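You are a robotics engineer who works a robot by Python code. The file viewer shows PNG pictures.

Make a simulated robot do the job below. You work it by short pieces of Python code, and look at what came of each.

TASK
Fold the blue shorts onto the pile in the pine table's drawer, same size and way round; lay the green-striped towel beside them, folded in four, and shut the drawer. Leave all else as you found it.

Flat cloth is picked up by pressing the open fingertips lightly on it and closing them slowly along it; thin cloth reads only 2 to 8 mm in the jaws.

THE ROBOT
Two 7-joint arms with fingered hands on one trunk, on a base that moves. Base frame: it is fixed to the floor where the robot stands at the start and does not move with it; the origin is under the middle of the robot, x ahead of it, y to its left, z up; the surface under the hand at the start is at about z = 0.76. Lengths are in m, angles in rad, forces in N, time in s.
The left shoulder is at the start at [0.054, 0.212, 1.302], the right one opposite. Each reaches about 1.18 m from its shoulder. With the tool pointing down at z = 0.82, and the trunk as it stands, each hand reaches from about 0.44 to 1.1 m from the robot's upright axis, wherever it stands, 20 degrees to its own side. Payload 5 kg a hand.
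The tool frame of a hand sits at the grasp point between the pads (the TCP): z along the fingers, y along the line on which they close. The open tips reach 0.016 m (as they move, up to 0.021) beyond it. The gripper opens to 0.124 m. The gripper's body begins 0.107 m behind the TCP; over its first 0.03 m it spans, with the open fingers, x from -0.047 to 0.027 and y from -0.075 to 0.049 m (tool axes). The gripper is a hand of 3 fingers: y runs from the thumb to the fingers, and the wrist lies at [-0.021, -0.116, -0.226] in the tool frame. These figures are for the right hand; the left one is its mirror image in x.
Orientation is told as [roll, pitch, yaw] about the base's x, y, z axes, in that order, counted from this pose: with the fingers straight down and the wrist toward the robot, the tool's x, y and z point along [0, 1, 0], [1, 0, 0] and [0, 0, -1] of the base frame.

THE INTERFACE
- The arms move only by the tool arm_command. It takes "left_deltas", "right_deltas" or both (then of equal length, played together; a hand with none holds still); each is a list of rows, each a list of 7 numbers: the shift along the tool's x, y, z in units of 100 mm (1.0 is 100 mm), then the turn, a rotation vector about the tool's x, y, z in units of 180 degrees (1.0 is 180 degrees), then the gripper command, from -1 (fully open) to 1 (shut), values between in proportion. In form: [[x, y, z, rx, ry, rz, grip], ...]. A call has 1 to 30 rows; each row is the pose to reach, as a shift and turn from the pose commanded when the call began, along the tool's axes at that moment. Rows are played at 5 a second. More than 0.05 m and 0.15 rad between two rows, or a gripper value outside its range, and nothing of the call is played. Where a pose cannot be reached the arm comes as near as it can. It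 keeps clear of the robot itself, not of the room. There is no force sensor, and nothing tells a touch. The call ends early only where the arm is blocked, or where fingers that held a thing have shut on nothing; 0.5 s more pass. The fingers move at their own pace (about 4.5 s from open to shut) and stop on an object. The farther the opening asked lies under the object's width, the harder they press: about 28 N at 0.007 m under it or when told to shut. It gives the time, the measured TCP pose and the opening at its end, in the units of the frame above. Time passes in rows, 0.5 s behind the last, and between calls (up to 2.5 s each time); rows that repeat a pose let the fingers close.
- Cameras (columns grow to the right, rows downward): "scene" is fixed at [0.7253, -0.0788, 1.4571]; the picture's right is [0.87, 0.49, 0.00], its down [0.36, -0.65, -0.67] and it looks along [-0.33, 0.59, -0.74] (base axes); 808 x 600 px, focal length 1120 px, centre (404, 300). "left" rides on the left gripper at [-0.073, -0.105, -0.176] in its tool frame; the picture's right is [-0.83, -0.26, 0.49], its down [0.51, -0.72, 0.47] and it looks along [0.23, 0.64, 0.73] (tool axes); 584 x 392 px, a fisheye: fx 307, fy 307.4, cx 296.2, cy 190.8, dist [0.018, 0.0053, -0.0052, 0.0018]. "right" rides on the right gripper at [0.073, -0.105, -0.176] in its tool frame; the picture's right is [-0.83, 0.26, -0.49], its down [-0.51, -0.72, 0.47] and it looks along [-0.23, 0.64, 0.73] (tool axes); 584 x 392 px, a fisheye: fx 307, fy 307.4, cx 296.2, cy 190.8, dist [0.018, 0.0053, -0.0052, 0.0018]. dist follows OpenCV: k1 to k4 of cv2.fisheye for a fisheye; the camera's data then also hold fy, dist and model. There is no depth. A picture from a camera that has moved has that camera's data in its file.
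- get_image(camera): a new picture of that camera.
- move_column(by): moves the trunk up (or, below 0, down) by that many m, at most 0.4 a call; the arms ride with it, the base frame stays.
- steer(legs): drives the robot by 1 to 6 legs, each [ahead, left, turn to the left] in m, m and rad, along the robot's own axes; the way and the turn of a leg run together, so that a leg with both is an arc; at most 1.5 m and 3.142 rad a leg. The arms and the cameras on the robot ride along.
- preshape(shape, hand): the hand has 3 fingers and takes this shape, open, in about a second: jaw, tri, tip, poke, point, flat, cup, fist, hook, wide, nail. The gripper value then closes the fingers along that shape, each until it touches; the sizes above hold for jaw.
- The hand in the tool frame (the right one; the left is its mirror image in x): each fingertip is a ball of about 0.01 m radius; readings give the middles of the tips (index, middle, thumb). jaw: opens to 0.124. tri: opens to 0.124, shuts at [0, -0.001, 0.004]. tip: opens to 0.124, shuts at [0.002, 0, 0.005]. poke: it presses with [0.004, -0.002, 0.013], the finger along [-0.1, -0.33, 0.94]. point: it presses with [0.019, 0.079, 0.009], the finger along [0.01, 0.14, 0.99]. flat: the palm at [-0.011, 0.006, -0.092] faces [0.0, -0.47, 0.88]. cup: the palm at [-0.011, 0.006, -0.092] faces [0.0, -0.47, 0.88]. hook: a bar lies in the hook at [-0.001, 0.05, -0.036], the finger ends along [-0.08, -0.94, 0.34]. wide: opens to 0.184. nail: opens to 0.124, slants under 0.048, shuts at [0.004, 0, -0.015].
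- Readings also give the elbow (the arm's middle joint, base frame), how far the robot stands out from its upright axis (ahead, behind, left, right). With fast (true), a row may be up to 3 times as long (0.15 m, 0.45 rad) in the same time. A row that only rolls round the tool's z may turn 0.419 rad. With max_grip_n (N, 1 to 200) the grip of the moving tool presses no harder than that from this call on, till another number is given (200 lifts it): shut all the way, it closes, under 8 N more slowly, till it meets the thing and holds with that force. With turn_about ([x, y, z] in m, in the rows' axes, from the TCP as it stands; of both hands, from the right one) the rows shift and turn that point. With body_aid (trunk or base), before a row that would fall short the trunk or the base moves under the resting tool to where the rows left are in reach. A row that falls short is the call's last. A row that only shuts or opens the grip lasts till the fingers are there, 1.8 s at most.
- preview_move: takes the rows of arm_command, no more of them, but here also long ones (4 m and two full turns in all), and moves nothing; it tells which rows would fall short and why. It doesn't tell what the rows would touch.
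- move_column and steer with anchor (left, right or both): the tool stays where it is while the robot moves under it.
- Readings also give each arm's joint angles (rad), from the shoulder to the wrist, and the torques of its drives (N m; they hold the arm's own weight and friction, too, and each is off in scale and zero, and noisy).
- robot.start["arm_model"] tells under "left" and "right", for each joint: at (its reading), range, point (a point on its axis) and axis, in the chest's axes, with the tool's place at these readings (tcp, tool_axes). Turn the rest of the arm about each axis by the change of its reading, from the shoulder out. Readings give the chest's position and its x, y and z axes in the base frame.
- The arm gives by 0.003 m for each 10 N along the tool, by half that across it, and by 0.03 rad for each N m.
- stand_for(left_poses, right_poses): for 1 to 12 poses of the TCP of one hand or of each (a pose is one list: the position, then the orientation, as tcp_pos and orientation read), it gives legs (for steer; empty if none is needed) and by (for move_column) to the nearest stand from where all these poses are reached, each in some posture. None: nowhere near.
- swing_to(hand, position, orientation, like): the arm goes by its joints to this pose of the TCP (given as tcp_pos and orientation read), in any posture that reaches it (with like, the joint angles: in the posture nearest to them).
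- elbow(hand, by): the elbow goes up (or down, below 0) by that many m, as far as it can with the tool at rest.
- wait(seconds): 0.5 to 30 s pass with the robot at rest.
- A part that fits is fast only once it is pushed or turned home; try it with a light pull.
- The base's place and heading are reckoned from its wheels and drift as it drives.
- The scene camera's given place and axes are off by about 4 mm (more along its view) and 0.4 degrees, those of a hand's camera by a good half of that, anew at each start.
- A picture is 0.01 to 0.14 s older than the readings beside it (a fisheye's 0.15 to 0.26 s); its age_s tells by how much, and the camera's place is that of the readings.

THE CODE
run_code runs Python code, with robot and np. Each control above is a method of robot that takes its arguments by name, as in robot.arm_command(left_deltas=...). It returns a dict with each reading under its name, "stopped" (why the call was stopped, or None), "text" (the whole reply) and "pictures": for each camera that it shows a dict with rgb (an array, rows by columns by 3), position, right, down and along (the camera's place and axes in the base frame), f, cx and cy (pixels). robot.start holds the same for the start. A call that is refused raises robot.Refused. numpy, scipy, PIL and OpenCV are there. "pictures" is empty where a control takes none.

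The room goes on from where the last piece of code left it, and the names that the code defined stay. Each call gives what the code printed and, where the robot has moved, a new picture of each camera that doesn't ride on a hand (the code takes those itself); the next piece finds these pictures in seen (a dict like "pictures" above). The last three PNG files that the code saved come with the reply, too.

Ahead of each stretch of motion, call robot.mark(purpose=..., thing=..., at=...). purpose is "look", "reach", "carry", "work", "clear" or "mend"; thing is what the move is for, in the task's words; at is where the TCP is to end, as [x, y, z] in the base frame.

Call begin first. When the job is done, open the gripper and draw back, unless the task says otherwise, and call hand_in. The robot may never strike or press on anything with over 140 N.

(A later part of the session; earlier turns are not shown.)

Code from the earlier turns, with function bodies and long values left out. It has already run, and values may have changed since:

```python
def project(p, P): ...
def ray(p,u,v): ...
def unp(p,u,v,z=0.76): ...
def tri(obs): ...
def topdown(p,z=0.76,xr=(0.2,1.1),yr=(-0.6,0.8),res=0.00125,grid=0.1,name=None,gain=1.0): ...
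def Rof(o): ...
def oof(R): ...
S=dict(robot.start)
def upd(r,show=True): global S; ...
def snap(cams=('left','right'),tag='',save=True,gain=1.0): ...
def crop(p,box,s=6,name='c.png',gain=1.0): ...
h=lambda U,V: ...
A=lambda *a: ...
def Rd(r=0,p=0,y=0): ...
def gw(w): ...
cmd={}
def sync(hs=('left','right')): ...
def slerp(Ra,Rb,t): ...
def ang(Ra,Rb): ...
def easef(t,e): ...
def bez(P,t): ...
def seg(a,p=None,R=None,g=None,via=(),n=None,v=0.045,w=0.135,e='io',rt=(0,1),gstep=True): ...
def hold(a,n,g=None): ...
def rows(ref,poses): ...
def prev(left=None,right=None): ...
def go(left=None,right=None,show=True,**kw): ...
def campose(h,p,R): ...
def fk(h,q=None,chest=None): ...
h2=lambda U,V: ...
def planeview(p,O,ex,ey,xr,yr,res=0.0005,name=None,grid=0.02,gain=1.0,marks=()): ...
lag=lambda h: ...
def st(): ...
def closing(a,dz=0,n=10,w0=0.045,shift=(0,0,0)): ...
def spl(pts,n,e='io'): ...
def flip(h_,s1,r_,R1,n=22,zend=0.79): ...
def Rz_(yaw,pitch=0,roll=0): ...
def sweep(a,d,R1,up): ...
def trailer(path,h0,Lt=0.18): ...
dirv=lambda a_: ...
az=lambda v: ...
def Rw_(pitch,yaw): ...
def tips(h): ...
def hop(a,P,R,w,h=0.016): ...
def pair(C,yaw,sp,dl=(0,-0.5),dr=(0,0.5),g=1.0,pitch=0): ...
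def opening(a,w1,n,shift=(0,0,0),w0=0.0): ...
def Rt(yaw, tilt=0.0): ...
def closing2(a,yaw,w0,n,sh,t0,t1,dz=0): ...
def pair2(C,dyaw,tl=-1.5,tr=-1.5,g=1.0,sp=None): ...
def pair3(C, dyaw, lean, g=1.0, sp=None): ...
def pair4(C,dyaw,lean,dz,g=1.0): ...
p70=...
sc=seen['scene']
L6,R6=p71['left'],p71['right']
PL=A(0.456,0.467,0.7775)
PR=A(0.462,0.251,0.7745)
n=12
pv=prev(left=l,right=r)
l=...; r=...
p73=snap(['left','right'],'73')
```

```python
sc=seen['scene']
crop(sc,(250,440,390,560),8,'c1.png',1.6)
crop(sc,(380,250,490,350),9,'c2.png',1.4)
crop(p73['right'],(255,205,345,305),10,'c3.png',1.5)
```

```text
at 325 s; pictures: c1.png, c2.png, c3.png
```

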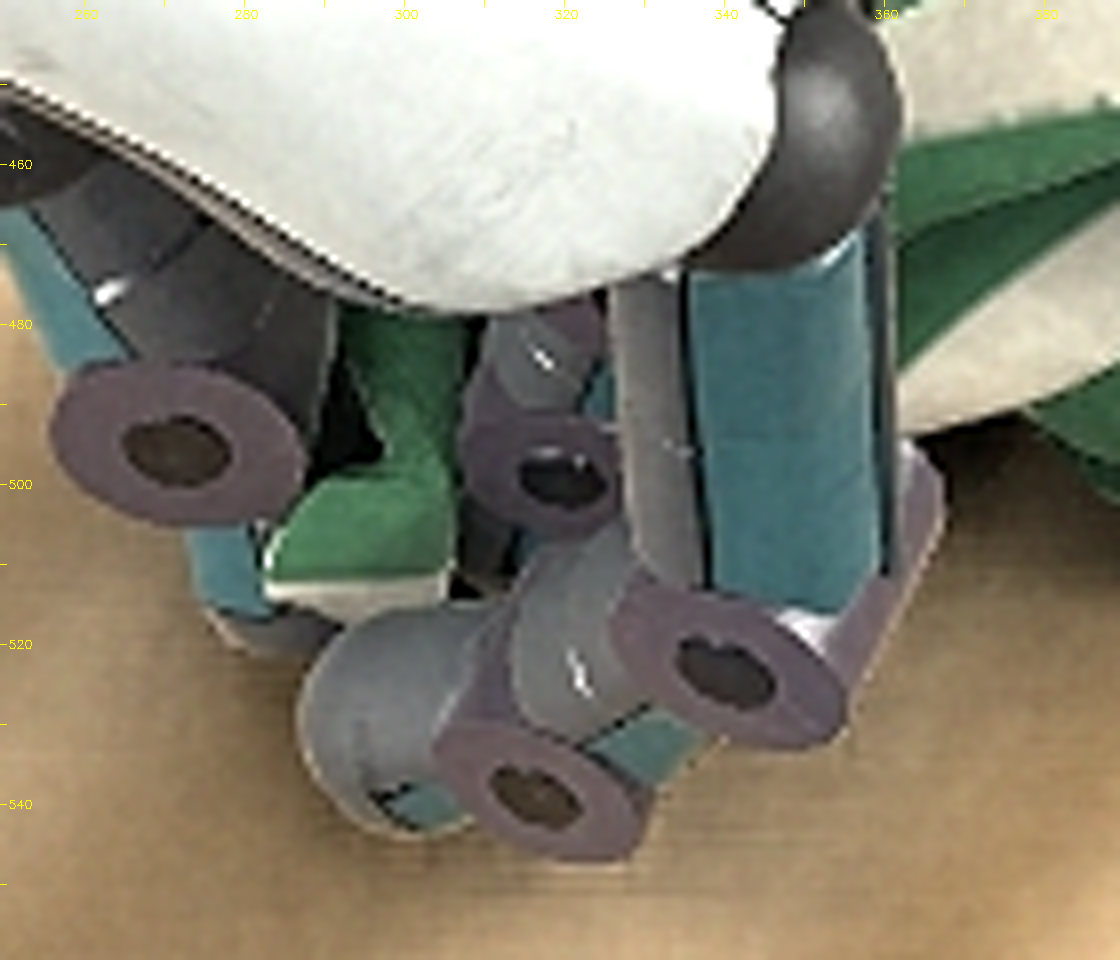

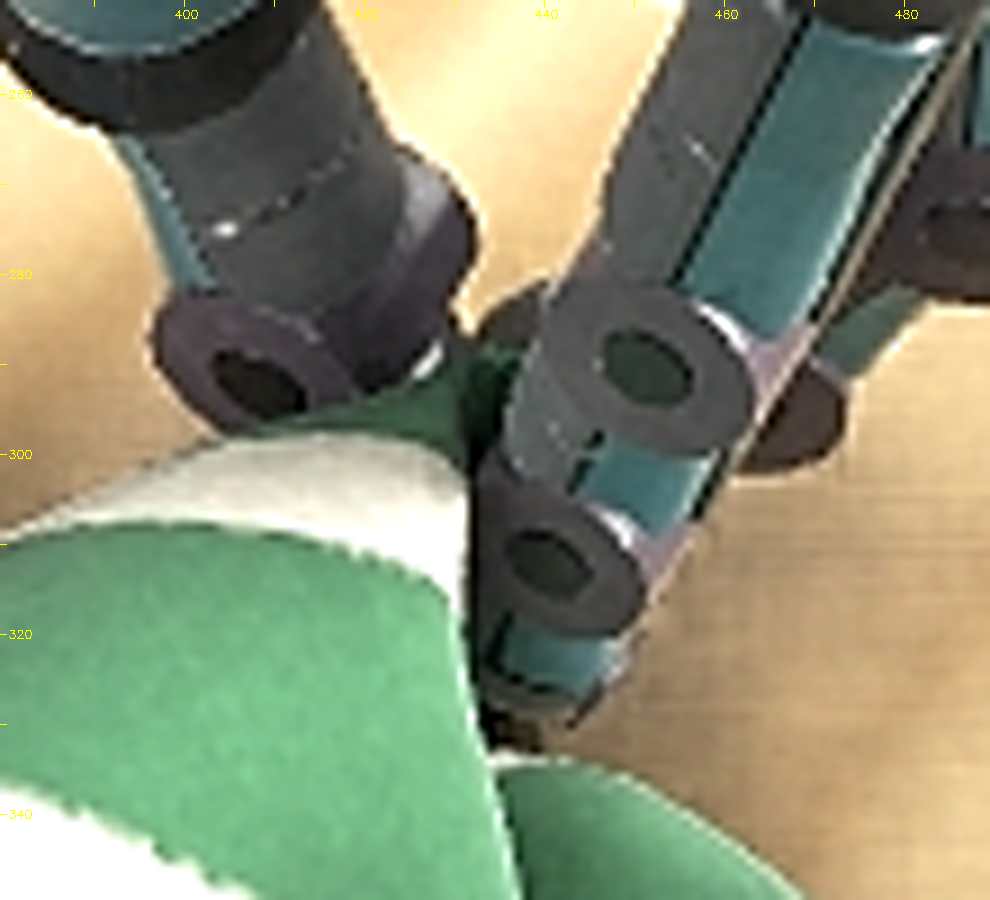

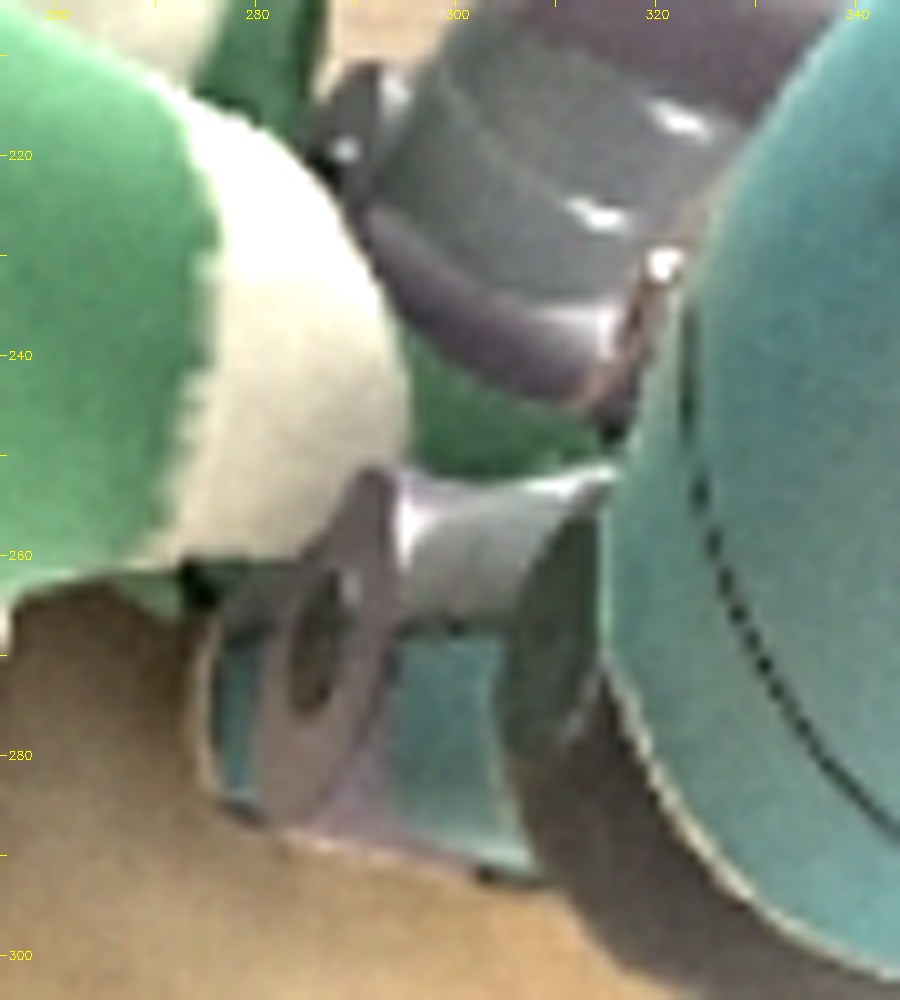

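```python
robot.mark(purpose='mend',thing='green-striped towel',at=(cmd['right'][0]+A(0,0.003,0.014)).tolist())
def regrip(a,d,w=0.024,n1=5,n2=6):
    o=[(a[0]+np.asarray(d)*min(1,(i+1)/n1)**2,a[1],gw(w)) for i in range(n1)]
    return o+closing(o[-1],0,n2,w)
l=regrip(cmd['left'],A(-0.004,-0.002,0.0135)); r=regrip(cmd['right'],A(-0.004,0.003,0.0145))
go(left=l,right=r); st()
if min(S['left_gripper_width'],S['right_gripper_width'])>0.001:
    l=seg(cmd['left'],cmd['left'][0]+A(0.01,-0.004,0.08),n=8); r=seg(cmd['right'],cmd['right'][0]+A(0.01,0.002,0.10),n=8)
    go(left=l,right=r); st()
p74=snap(['left','right'],'74')
```

```text
t 329.4 stopped: None
  left [0.4518, 0.4653, 0.7902] [0.0, -0.014, 0.211] w 0.0037 elb [0.0741, 0.8218, 1.0299]
  right [0.4582, 0.2579, 0.7884] [0.0, -0.019, 0.243] w 0.0048 elb [0.051, -0.0969, 1.1378]
  base [-0.3316, 0.4254, 0.004] chest [-0.2937, 0.4255, 1.3091] trunk [-0.49, 0.073] out [0.85, 0.26, 0.49, 0.61]
left lag mm [-0.2  0.3  0.2] rot [-0.001  0.003  0.002] w 0.0037 [[-0.0071, 0.0099, 0.0038], [0.0153, 0.0062, 0.0021], [-0.0003, -0.0087, 0.002]] [42.1, 0.48, 15.88, 8.58, -1.07, 0.71, 0.32]
right lag mm [ 0.2 -0.1  0.4] rot [ 0.    -0.002 -0.001] w 0.0048 [[0.0104, 0.01, 0.0045], [-0.0148, 0.0069, 0.0022], [0.0011, -0.0055, 0.001]] [37.77, 5.66, 16.5, 7.0, -0.62, 0.53, 0.08]
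t 331.5 stopped: None
  left [0.4623, 0.4609, 0.8702] [0.0, -0.012, 0.211] w 0.0037 elb [0.094, 0.823, 1.0578]
  right [0.4677, 0.2594, 0.8883] [0.0, -0.019, 0.243] w 0.0022 elb [0.0588, -0.11, 1.1851]
  base [-0.3316, 0.4254, 0.004] chest [-0.2935, 0.4255, 1.3089] trunk [-0.49, 0.073] out [0.86, 0.26, 0.49, 0.62]
left lag mm [ 0.3 -0.1  0.2] rot [-0.001  0.005  0.002] w 0.0037 [[-0.0071, 0.0099, 0.0038], [0.0153, 0.0062, 0.0021], [-0.0003, -0.0087, 0.002]] [43.45, 0.01, 16.1, 7.76, -1.17, 0.86, 0.29]
right lag mm [-0.3 -0.6  0.3] rot [ 0.    -0.002 -0.001] w 0.0022 [[0.012, 0.0098, 0.0051], [-0.0163, 0.006, 0.0023], [0.0011, -0.0055, 0.001]] [38.51, 4.72, 17.7, 5.32, -0.58, 0.51, 0.05]
at 332 s; pictures: scene, left74.png, right74.png
```

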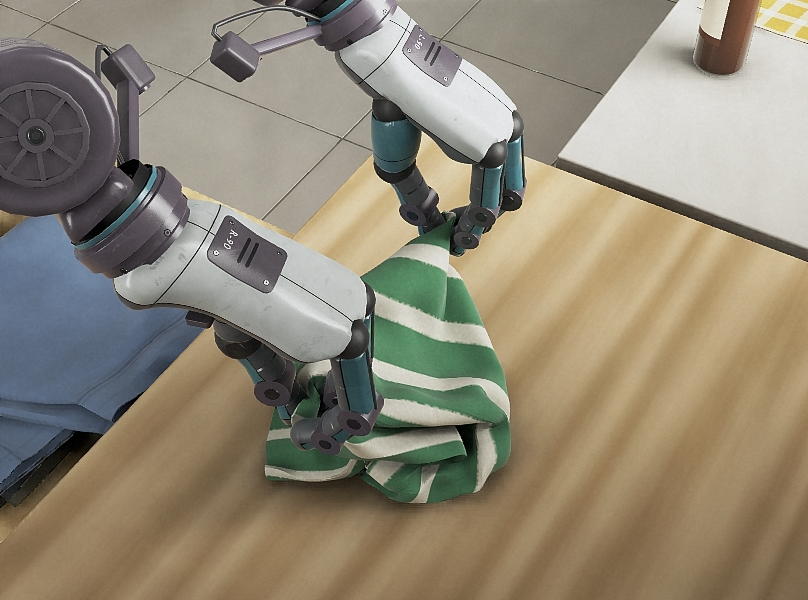

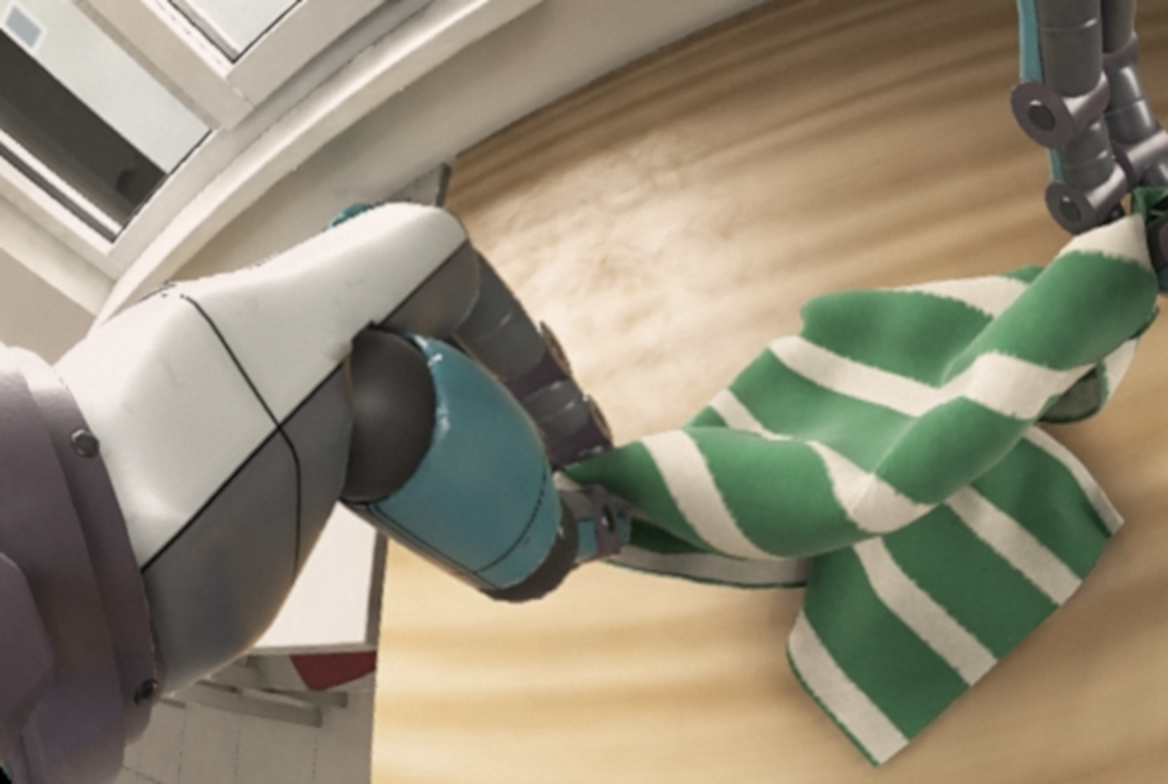

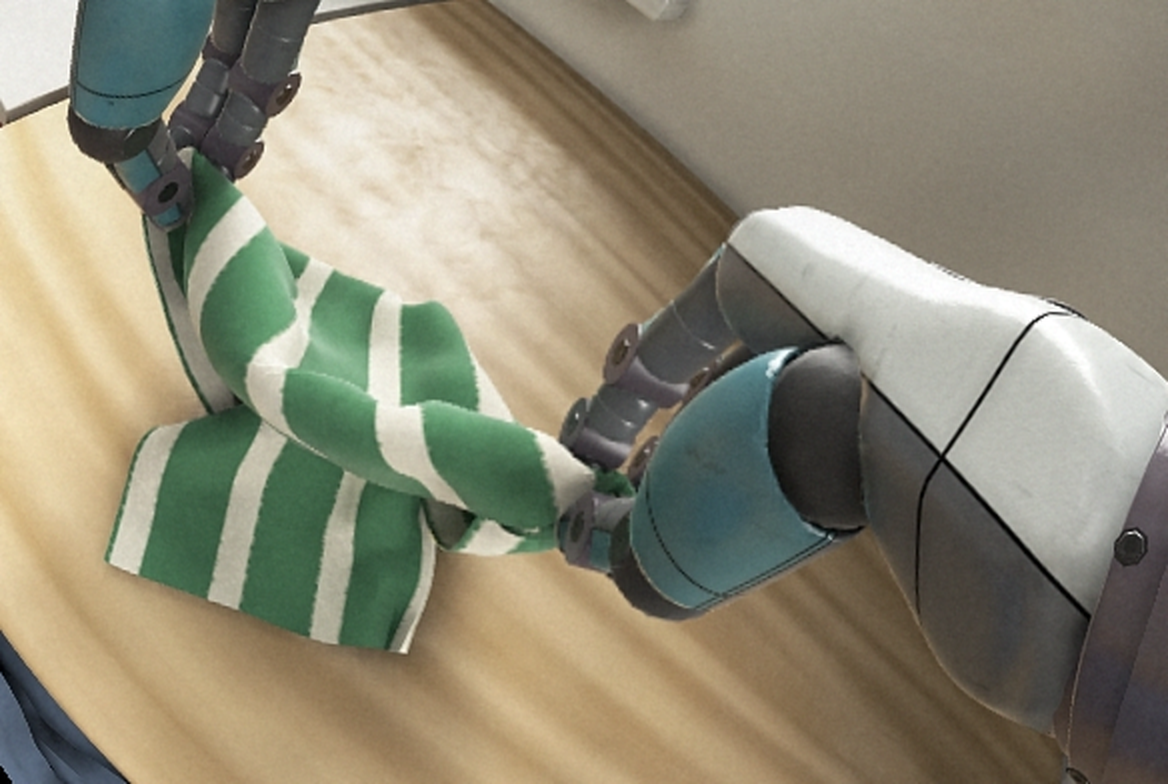

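```python
robot.mark(purpose='mend',thing='green-striped towel',at=[0.56,0.255,1.24])
n=16
l=seg(cmd['left'],A(0.56,0.453,1.21),Rw_(-20,-4),via=[A(0.47,0.458,1.1)],n=n)
r=seg(cmd['right'],A(0.56,0.255,1.24),Rw_(-20,10),via=[A(0.475,0.258,1.125)],n=n)
pv=prev(left=l,right=r)
if 'every row' in pv['text']:
    go(left=l,right=r); st()
    p75=snap(['left','right'],'75')
```

```text
every row is in reach
left fingertips at the last pose, as now bent (base frame): [[0.57, 0.445, 1.21], [0.567, 0.467, 1.211], [0.553, 0.453, 1.206]]
right fingertips at the last pose, as now bent (base frame): [[0.569, 0.269, 1.239], [0.569, 0.24, 1.242], [0.555, 0.255, 1.238]]
t 335.5 stopped: None
  left [0.5595, 0.453, 1.2107] [0.023, -0.349, -0.075] w 0.0021 elb [0.156, 0.828, 1.212]
  right [0.5595, 0.2549, 1.2402] [-0.064, -0.346, 0.185] w 0.0021 elb [0.085, -0.102, 1.311]
  base [-0.3316, 0.4254, 0.004] chest [-0.2941, 0.4256, 1.3099] trunk [-0.49, 0.073] out [0.94, 0.26, 0.5, 0.62]
left lag mm [-0.5  0.   0.7] rot [-0.002 -0.001 -0.002] w 0.0021 [[-0.0081, 0.0111, 0.0054], [0.0156, 0.0046, 0.0022], [-0.0004, -0.0078, 0.0027]] [48.59, -0.13, 17.77, 3.79, -1.32, 1.33, 0.16]
right lag mm [-0.5 -0.1  0.2] rot [-0.    -0.003 -0.001] w 0.0021 [[0.012, 0.0098, 0.0051], [-0.0163, 0.006, 0.0023], [0.0011, -0.0055, 0.001]] [41.39, 0.11, 17.96, 0.92, -1.3, 0.84, 0.19]
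at 336 s; pictures: scene, left75.png, right75.png
```

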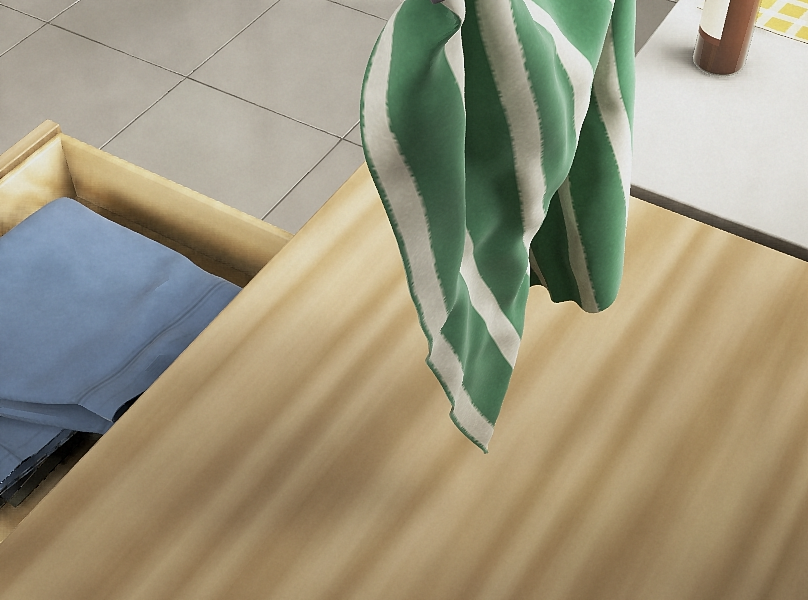

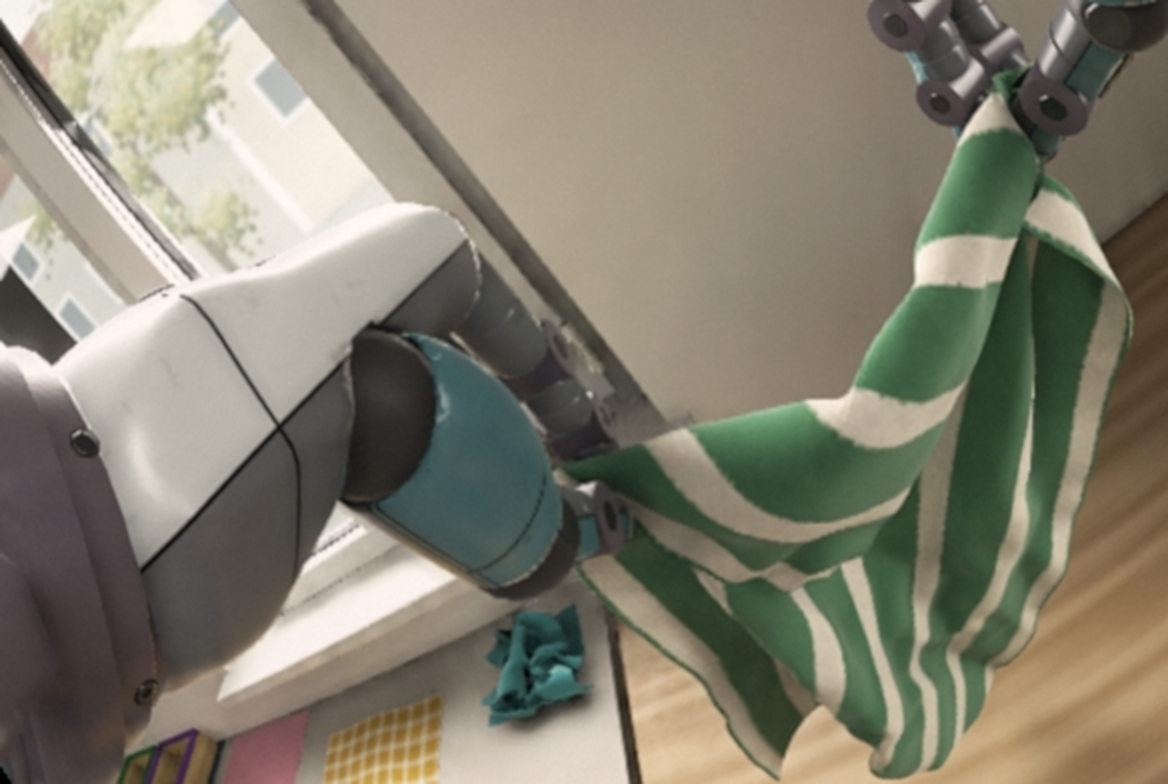

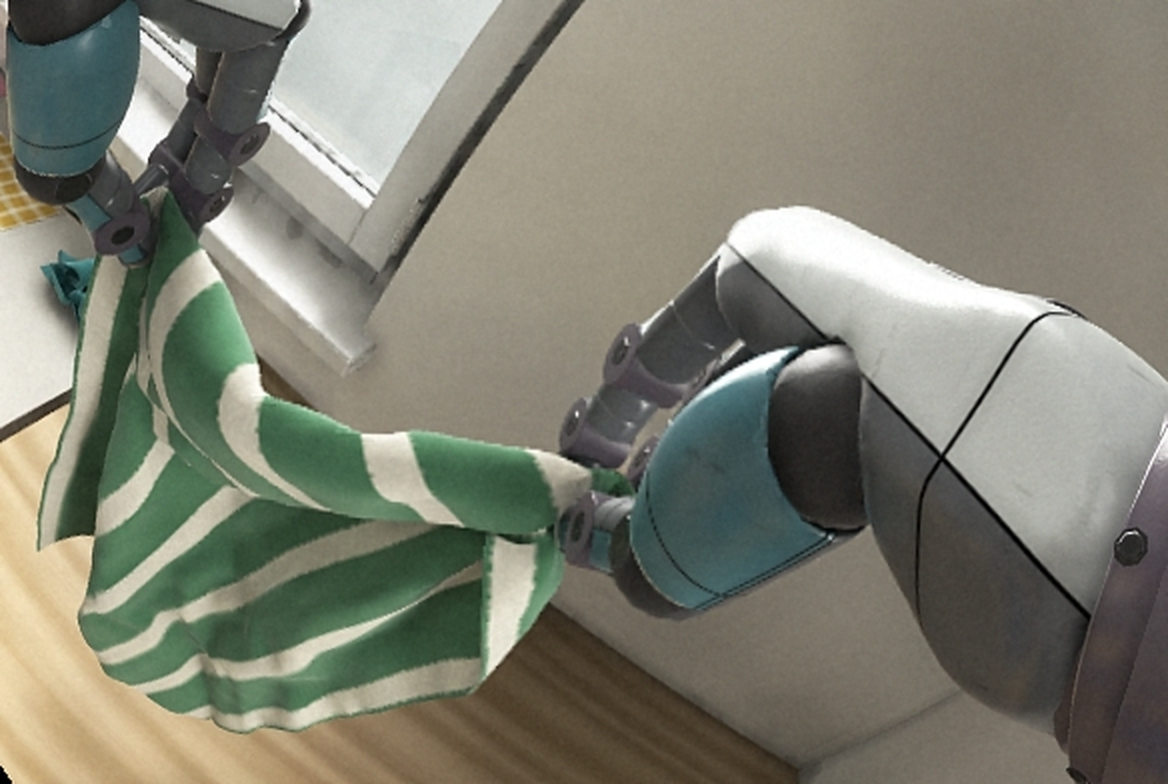

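```python
sc=seen['scene']; L6,R6=p75['left'],p75['right']
print('B+',tri([(L6,*h2(779,779)),(R6,*h2(38,550))]))
P,_=tri([(L6,*h2(779,779)),(R6,*h2(38,550))]); print(project(sc,P))
for z in np.arange(0.76,0.95,0.03):
    P=unp(sc,486,452,z); print(round(z,2),P,project(L6,P)*2,project(R6,P)*2)
print('fold pt',tri([(L6,*h2(880,775)),(R6,*h2(82,615))]),tri([(sc,597,312),(L6,*h2(815,705))]))
print('A-',tri([(L6,*h2(1030,225)),(R6,*h2(487,535))]))
crop(sc,(340,0,660,470),2,'c1.png',1.1)
```

```text
B+ (array([0.523, 0.481, 0.972]), [0.011147817172197042, 0.01114781717219732])
[546.38  137.364]
0.76 [0.546 0.369 0.76 ] [976.829 747.925] [164.176 714.934]
0.79 [0.553 0.35  0.79 ] [989.266 719.909] [188.909 714.473]
0.82 [0.561 0.33  0.82 ] [1002.11   689.069] [215.953 713.612]
0.85 [0.569 0.311 0.85 ] [1015.254  655.137] [245.543 712.249]
0.88 [0.577 0.292 0.88 ] [1028.542  617.856] [277.923 710.261]
0.91 [0.584 0.272 0.91 ] [1041.763  577.009] [313.325 707.502]
0.94 [0.592 0.253 0.94 ] [1054.642  532.443] [351.959 703.803]
fold pt (array([0.513, 0.433, 0.943]), [0.0017176348669537195, 0.0017176348669535513]) (array([0.6  , 0.453, 0.876]), [0.01625807203029843, 0.016258072030298446])
A- (array([0.534, 0.282, 1.224]), [0.0003276406904302618, 0.0003276406904302958])
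at 336 s; pictures: c1.png
```

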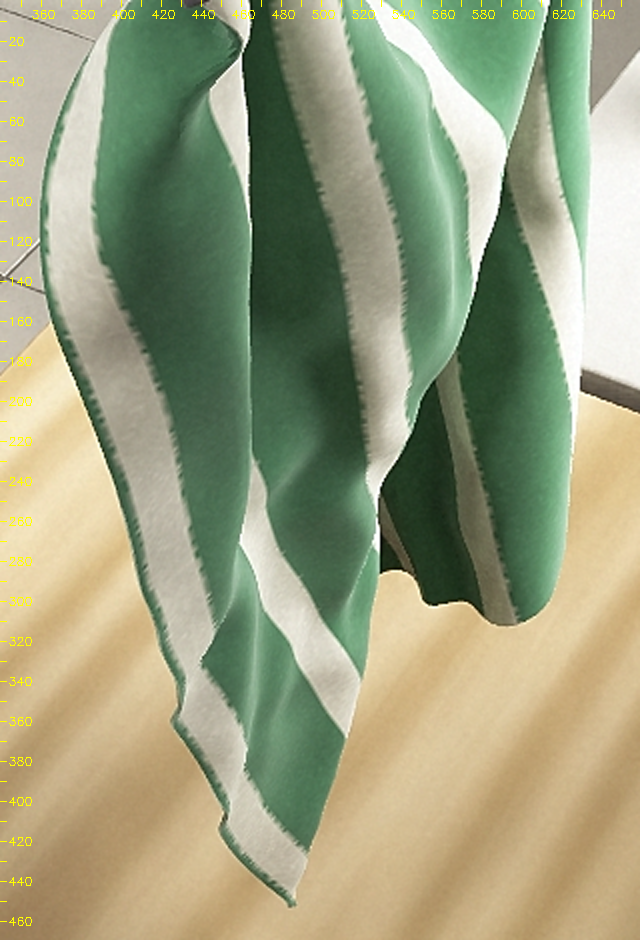

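```python
rp={'s3':((985,125),(560,470)),'s4':((925,260),(390,435)),'s5':((835,405),(245,380)),'s6':((668,437),(205,262)),'s7':((565,470),(160,192))}
pts=[tri([(L6,*h2(*a_)),(R6,*h2(*b_))]) for a_,b_ in rp.values()]
for k,p in zip(rp,pts): print(k,p)
Q=np.array([cmd['right'][0]]+[p[0] for p in pts[:-1]]+[cmd['left'][0]]); print(np.linalg.norm(np.diff(Q,axis=0),axis=1),np.linalg.norm(np.diff(Q,axis=0),axis=1).sum())
```

```text
s3 (array([0.547, 0.277, 1.253]), [0.0008751241558885937, 0.0008751241558885398])
s4 (array([0.526, 0.325, 1.241]), [0.0015769063205375454, 0.0015769063205374198])
s5 (array([0.513, 0.369, 1.23 ]), [0.0005847999803017931, 0.0005847999803017327])
s6 (array([0.535, 0.412, 1.235]), [0.0007876151263522372, 0.0007876151263523537])
s7 (array([0.534, 0.44 , 1.245]), [0.0012170430599832591, 0.001217043059983409])
[0.029 0.054 0.047 0.048 0.055] 0.23226830090609324
at 336 s; pictures: none, as the robot has not moved
```

```python
robot.mark(purpose='mend',thing='green-striped towel',at=[0.61,0.255,1.215])
n=10
l=seg(cmd['left'],A(0.615,0.443,1.105),Rw_(-25,-4),n=n)
r=seg(cmd['right'],A(0.61,0.255,1.215),Rw_(-28,8),n=n)
pv=prev(left=l,right=r)
if 'every row' in pv['text']:
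    go(left=l,right=r); st()
    p76=snap(['left','right'],'76')
```

```text
every row is in reach
left fingertips at the last pose, as now bent (base frame): [[0.626, 0.434, 1.105], [0.621, 0.457, 1.105], [0.609, 0.441, 1.101]]
right fingertips at the last pose, as now bent (base frame): [[0.62, 0.268, 1.215], [0.618, 0.24, 1.218], [0.605, 0.255, 1.212]]
t 339.1 stopped: None
  left [0.6146, 0.4428, 1.1051] [0.033, -0.438, -0.077] w 0.0 elb [0.1481, 0.809, 1.157]
  right [0.6097, 0.2549, 1.2159] [-0.078, -0.486, 0.161] w 0.0021 elb [0.0959, -0.0889, 1.282]
  base [-0.3316, 0.4254, 0.004] chest [-0.294, 0.4256, 1.3099] trunk [-0.49, 0.073] out [0.99, 0.26, 0.48, 0.6]
left lag mm [-0.4 -0.2  0.1] rot [ 0.    -0.003  0.   ] w 0.0 [[-0.0095, 0.0104, 0.0048], [0.0144, 0.0043, 0.0029], [-0.0013, -0.0069, 0.0024]] [49.76, 0.35, 17.4, 6.51, -1.35, 1.19, 0.22]
right lag mm [-0.3 -0.1  0.9] rot [-0.003 -0.003  0.001] w 0.0021 [[0.012, 0.0098, 0.0051], [-0.0163, 0.006, 0.0023], [0.0011, -0.0055, 0.001]] [42.73, 1.04, 18.42, 2.08, -1.14, 0.67, 0.14]
at 340 s; pictures: scene, left76.png, right76.png
```

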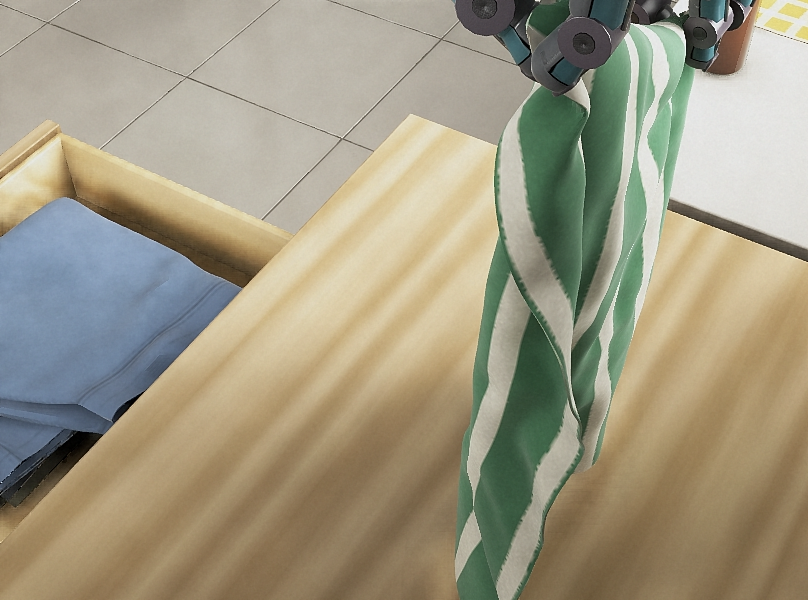

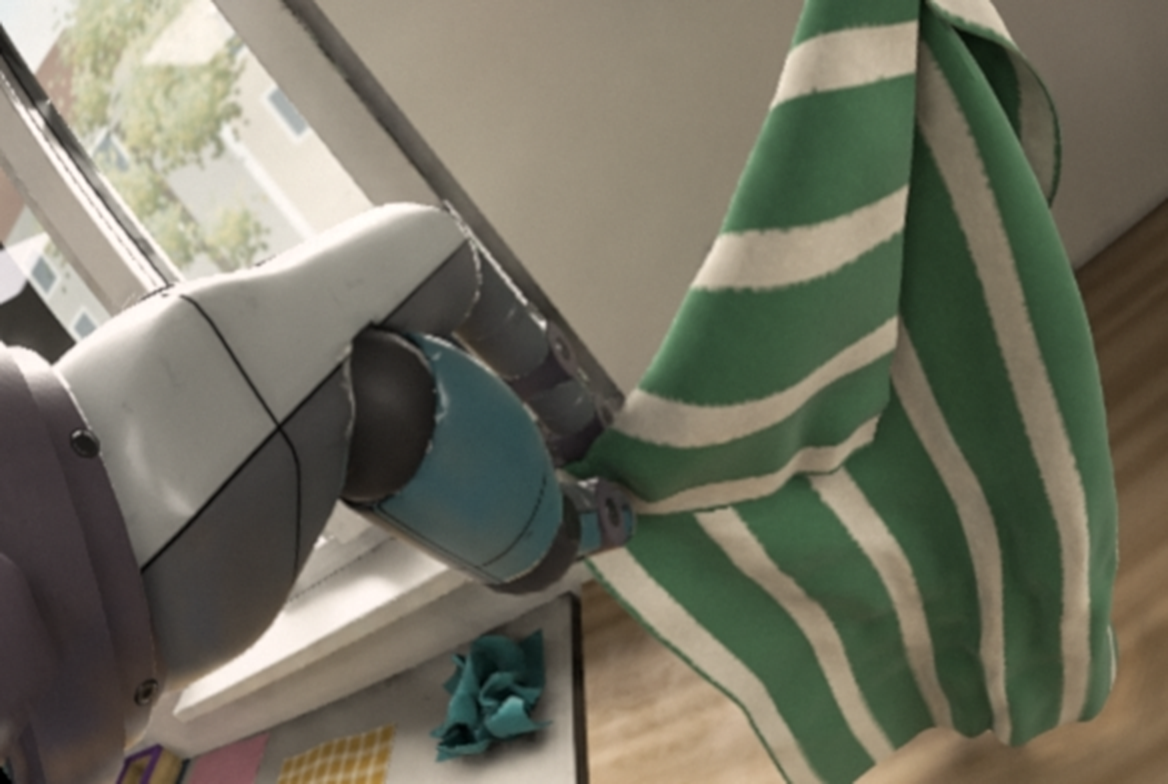

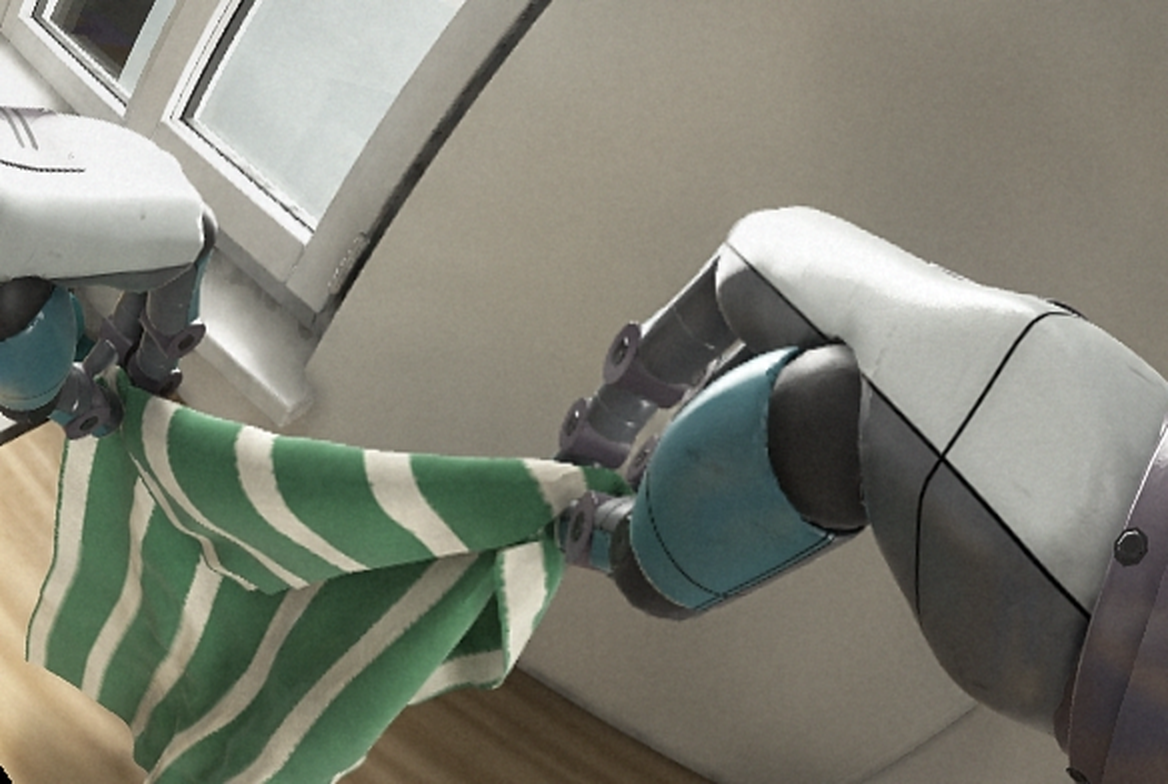

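```python
robot.mark(purpose='mend',thing='green-striped towel',at=[0.345,0.255,0.925])
fr=spl([cmd['right'][0],A(0.612,0.255,1.18),A(0.55,0.256,1.135),A(0.46,0.257,1.075),A(0.385,0.257,1.0),A(0.345,0.257,0.925)],0)
n=20; l=[];r=[]
for i in range(1,n+1):
    t=easef(i/n,'io'); P=fr(t)
    r.append((P,Rw_(-28+18*t,8),1.0))
    l.append((P+A(0.005+0.035*t,0.188-0.005*min(1,4*t),-0.11+0.006*min(1,4*t)+0.008*t),Rw_(-25+15*t,-4),1.0))
pv=prev(left=l,right=r)
if 'every row' in pv['text']:
    go(left=l,right=r); st()
    p77=snap(['left','right'],'77')
```

```text
every row is in reach
left fingertips at the last pose, as now bent (base frame): [[0.396, 0.43, 0.826], [0.39, 0.454, 0.828], [0.378, 0.438, 0.826]]
right fingertips at the last pose, as now bent (base frame): [[0.354, 0.27, 0.922], [0.353, 0.242, 0.925], [0.339, 0.257, 0.924]]
t 344.6 stopped: None
  left [0.3848, 0.4394, 0.8295] [0.012, -0.182, -0.068] w 0.0 elb [0.041, 0.868, 1.0258]
  right [0.3451, 0.2565, 0.9255] [-0.023, -0.175, 0.142] w 0.0021 elb [-0.0121, -0.1691, 1.1838]
  base [-0.3316, 0.4254, 0.004] chest [-0.2941, 0.4256, 1.3102] trunk [-0.49, 0.073] out [0.77, 0.26, 0.53, 0.67]
left lag mm [-0.2 -0.6  0.5] rot [-0.001 -0.008  0.003] w 0.0 [[-0.0095, 0.0104, 0.0048], [0.0144, 0.0043, 0.0029], [-0.0013, -0.0069, 0.0024]] [36.95, 3.37, 16.47, 8.67, -1.45, 0.87, 0.23]
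right lag mm [ 0.1 -0.5  0.5] rot [ 0.002 -0.002  0.001] w 0.0021 [[0.012, 0.0098, 0.0051], [-0.0163, 0.006, 0.0023], [0.0011, -0.0055, 0.001]] [29.78, 6.82, 15.56, 7.83, -1.21, 0.14, 0.1]
at 345 s; pictures: scene, left77.png, right77.png
```

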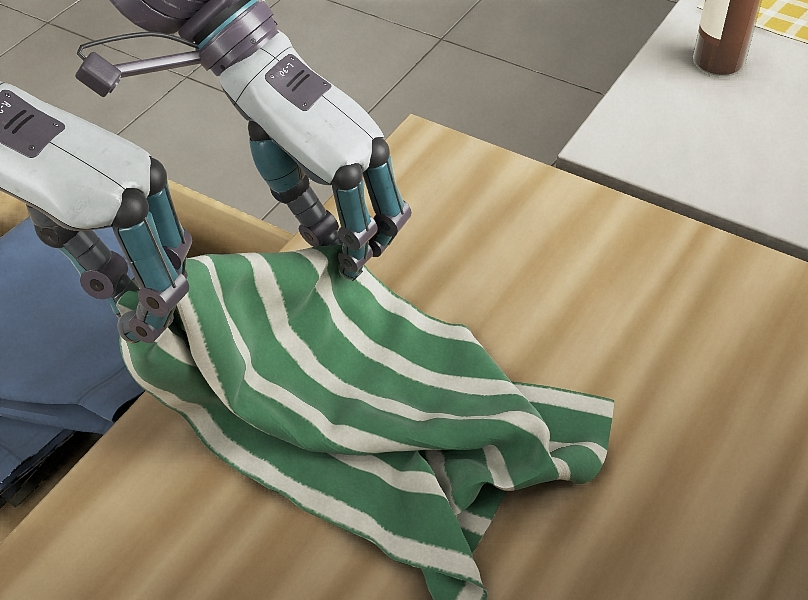

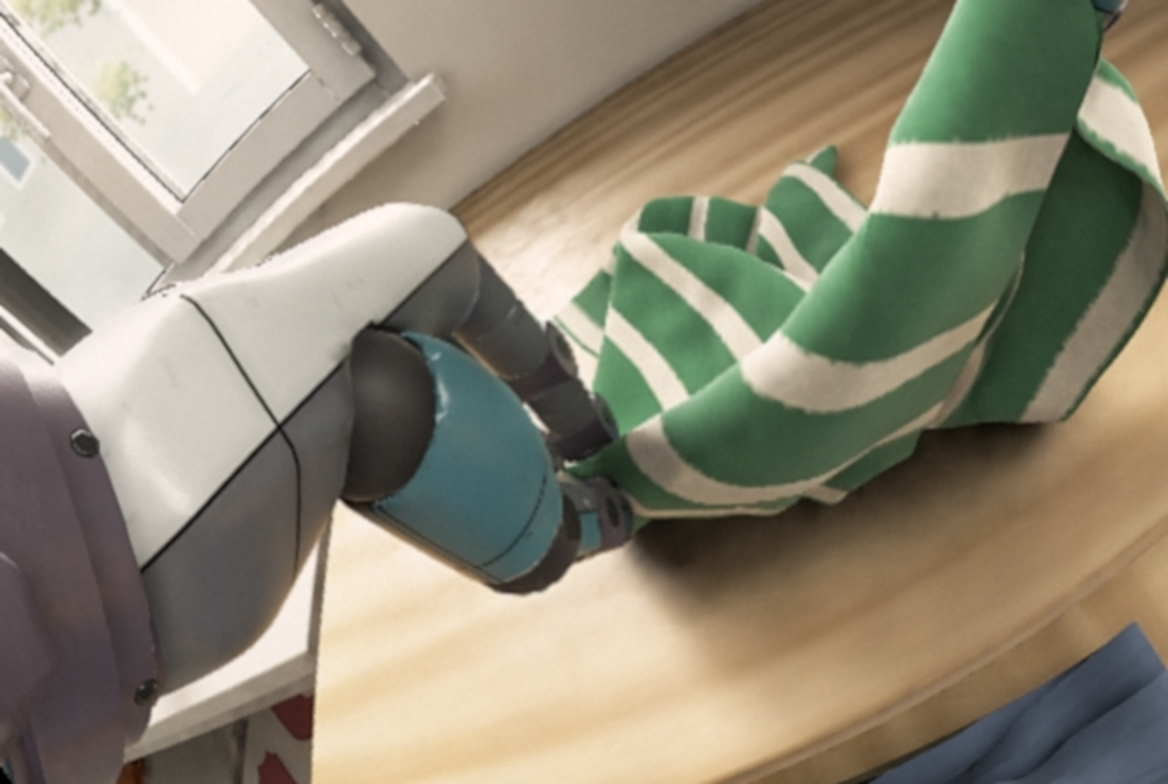

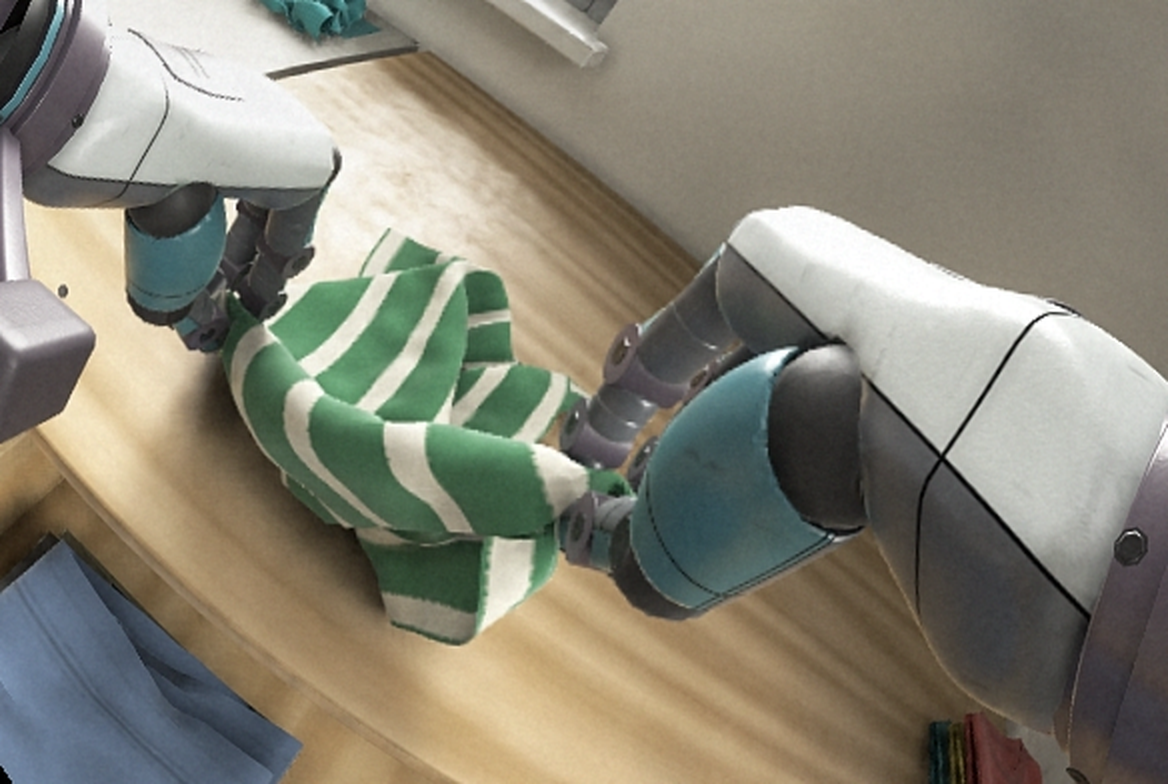

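```python
robot.mark(purpose='mend',thing='green-striped towel',at=[0.25,0.257,0.88])
n=9
l=seg(cmd['left'],A(0.275,0.448,0.83),n=n); r=seg(cmd['right'],A(0.255,0.25,0.885),n=n)
pv=prev(left=l,right=r)
if 'every row' in pv['text']:
    go(left=l,right=r); st()
    p78=snap(['left','right'],'78')
```

```text
every row is in reach
left fingertips at the last pose, as now bent (base frame): [[0.286, 0.438, 0.827], [0.28, 0.462, 0.829], [0.268, 0.446, 0.827]]
right fingertips at the last pose, as now bent (base frame): [[0.264, 0.263, 0.882], [0.263, 0.235, 0.885], [0.249, 0.25, 0.884]]
t 347.1 stopped: None
  left [0.2744, 0.4483, 0.8296] [0.012, -0.171, -0.068] w 0.0 elb [-0.0009, 0.9021, 1.0101]
  right [0.2553, 0.2502, 0.8855] [-0.023, -0.175, 0.142] w 0.0021 elb [-0.0559, -0.192, 1.17]
  base [-0.3316, 0.4254, 0.004] chest [-0.2936, 0.4255, 1.3091] trunk [-0.49, 0.073] out [0.66, 0.26, 0.56, 0.69]
left lag mm [-0.6  0.3 -0.4] rot [-0.     0.003  0.003] w 0.0 [[-0.0095, 0.0104, 0.0048], [0.0144, 0.0043, 0.0029], [-0.0013, -0.0069, 0.0024]] [32.24, 4.42, 13.98, 9.49, -1.28, 0.63, 0.19]
right lag mm [0.3 0.2 0.5] rot [ 0.002 -0.002  0.001] w 0.0021 [[0.012, 0.0098, 0.0051], [-0.0163, 0.006, 0.0023], [0.0011, -0.0055, 0.001]] [25.22, 8.49, 13.01, 8.85, -1.36, 0.18, 0.16]
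at 347 s; pictures: scene, left78.png, right78.png
```

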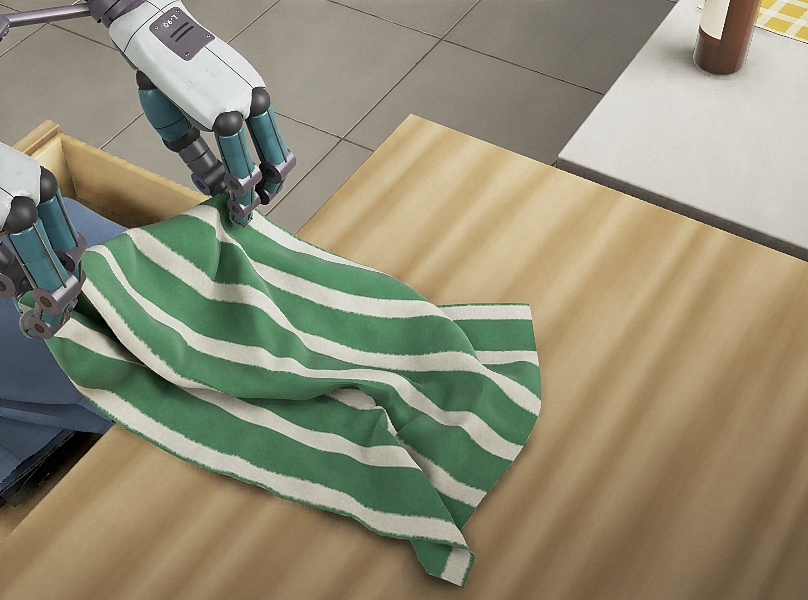

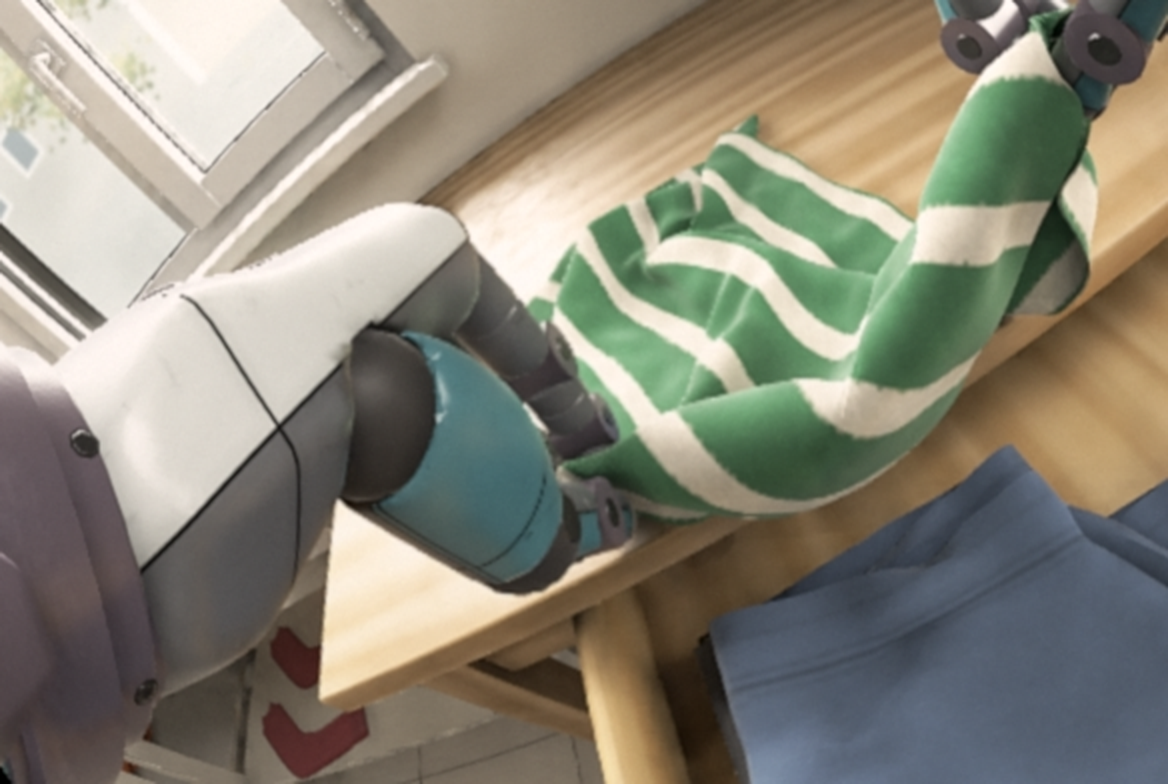

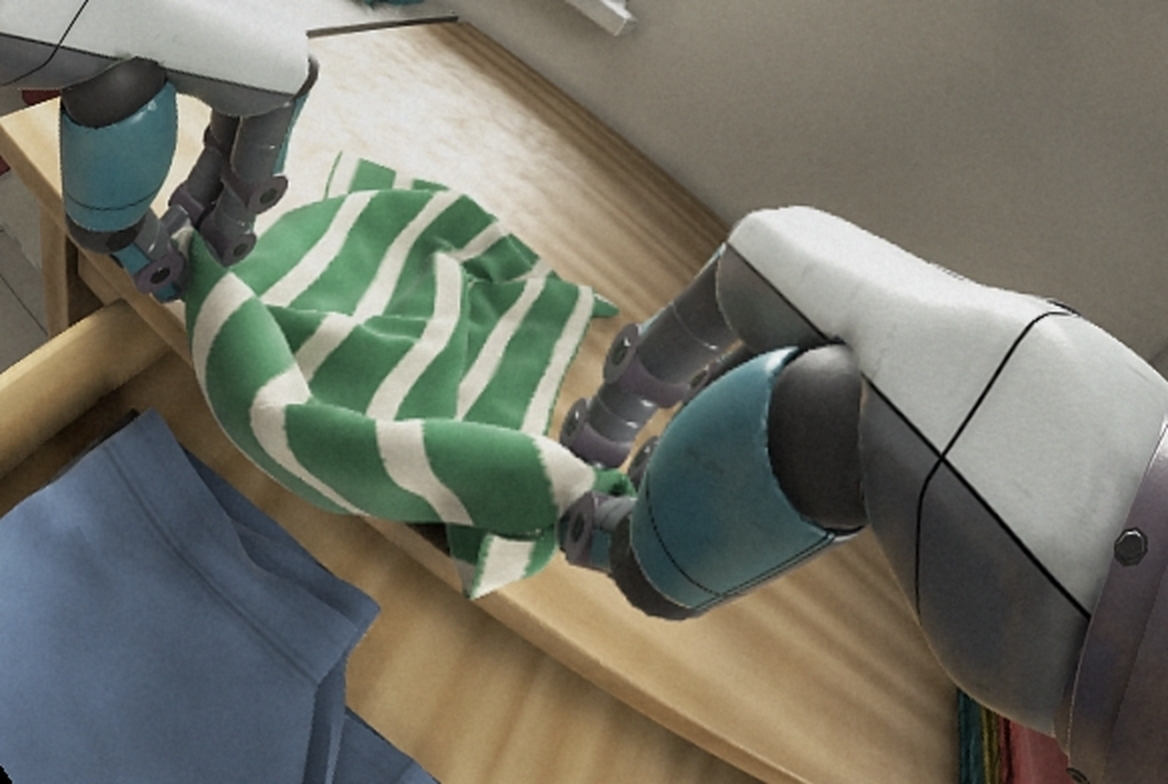

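```python
sc=seen['scene']; L6,R6=p78['left'],p78['right']
topdown(sc,0.766,(0.22,0.64),(0.15,0.58),0.0005,0.05,'td.png')
crop(sc,(200,180,560,420),3,'c1.png',1.1); crop(sc,(330,380,530,600),5,'c2.png',1.25)
print('B+',tri([(sc,530,305),(R6,*h2(341,151))]),'B-',unp(sc,462,586,0.763))
print('ridge',tri([(sc,440,309),(R6,*h2(325,198))]))
```

```text
B+ (array([0.513, 0.519, 0.761]), [0.000802983691935108, 0.0008029836919349715]) B- [0.581 0.261 0.763]
ridge (array([0.449, 0.481, 0.762]), [0.0034507766785644156, 0.0034507766785642083])
at 347 s; pictures: td.png, c1.png, c2.png
```

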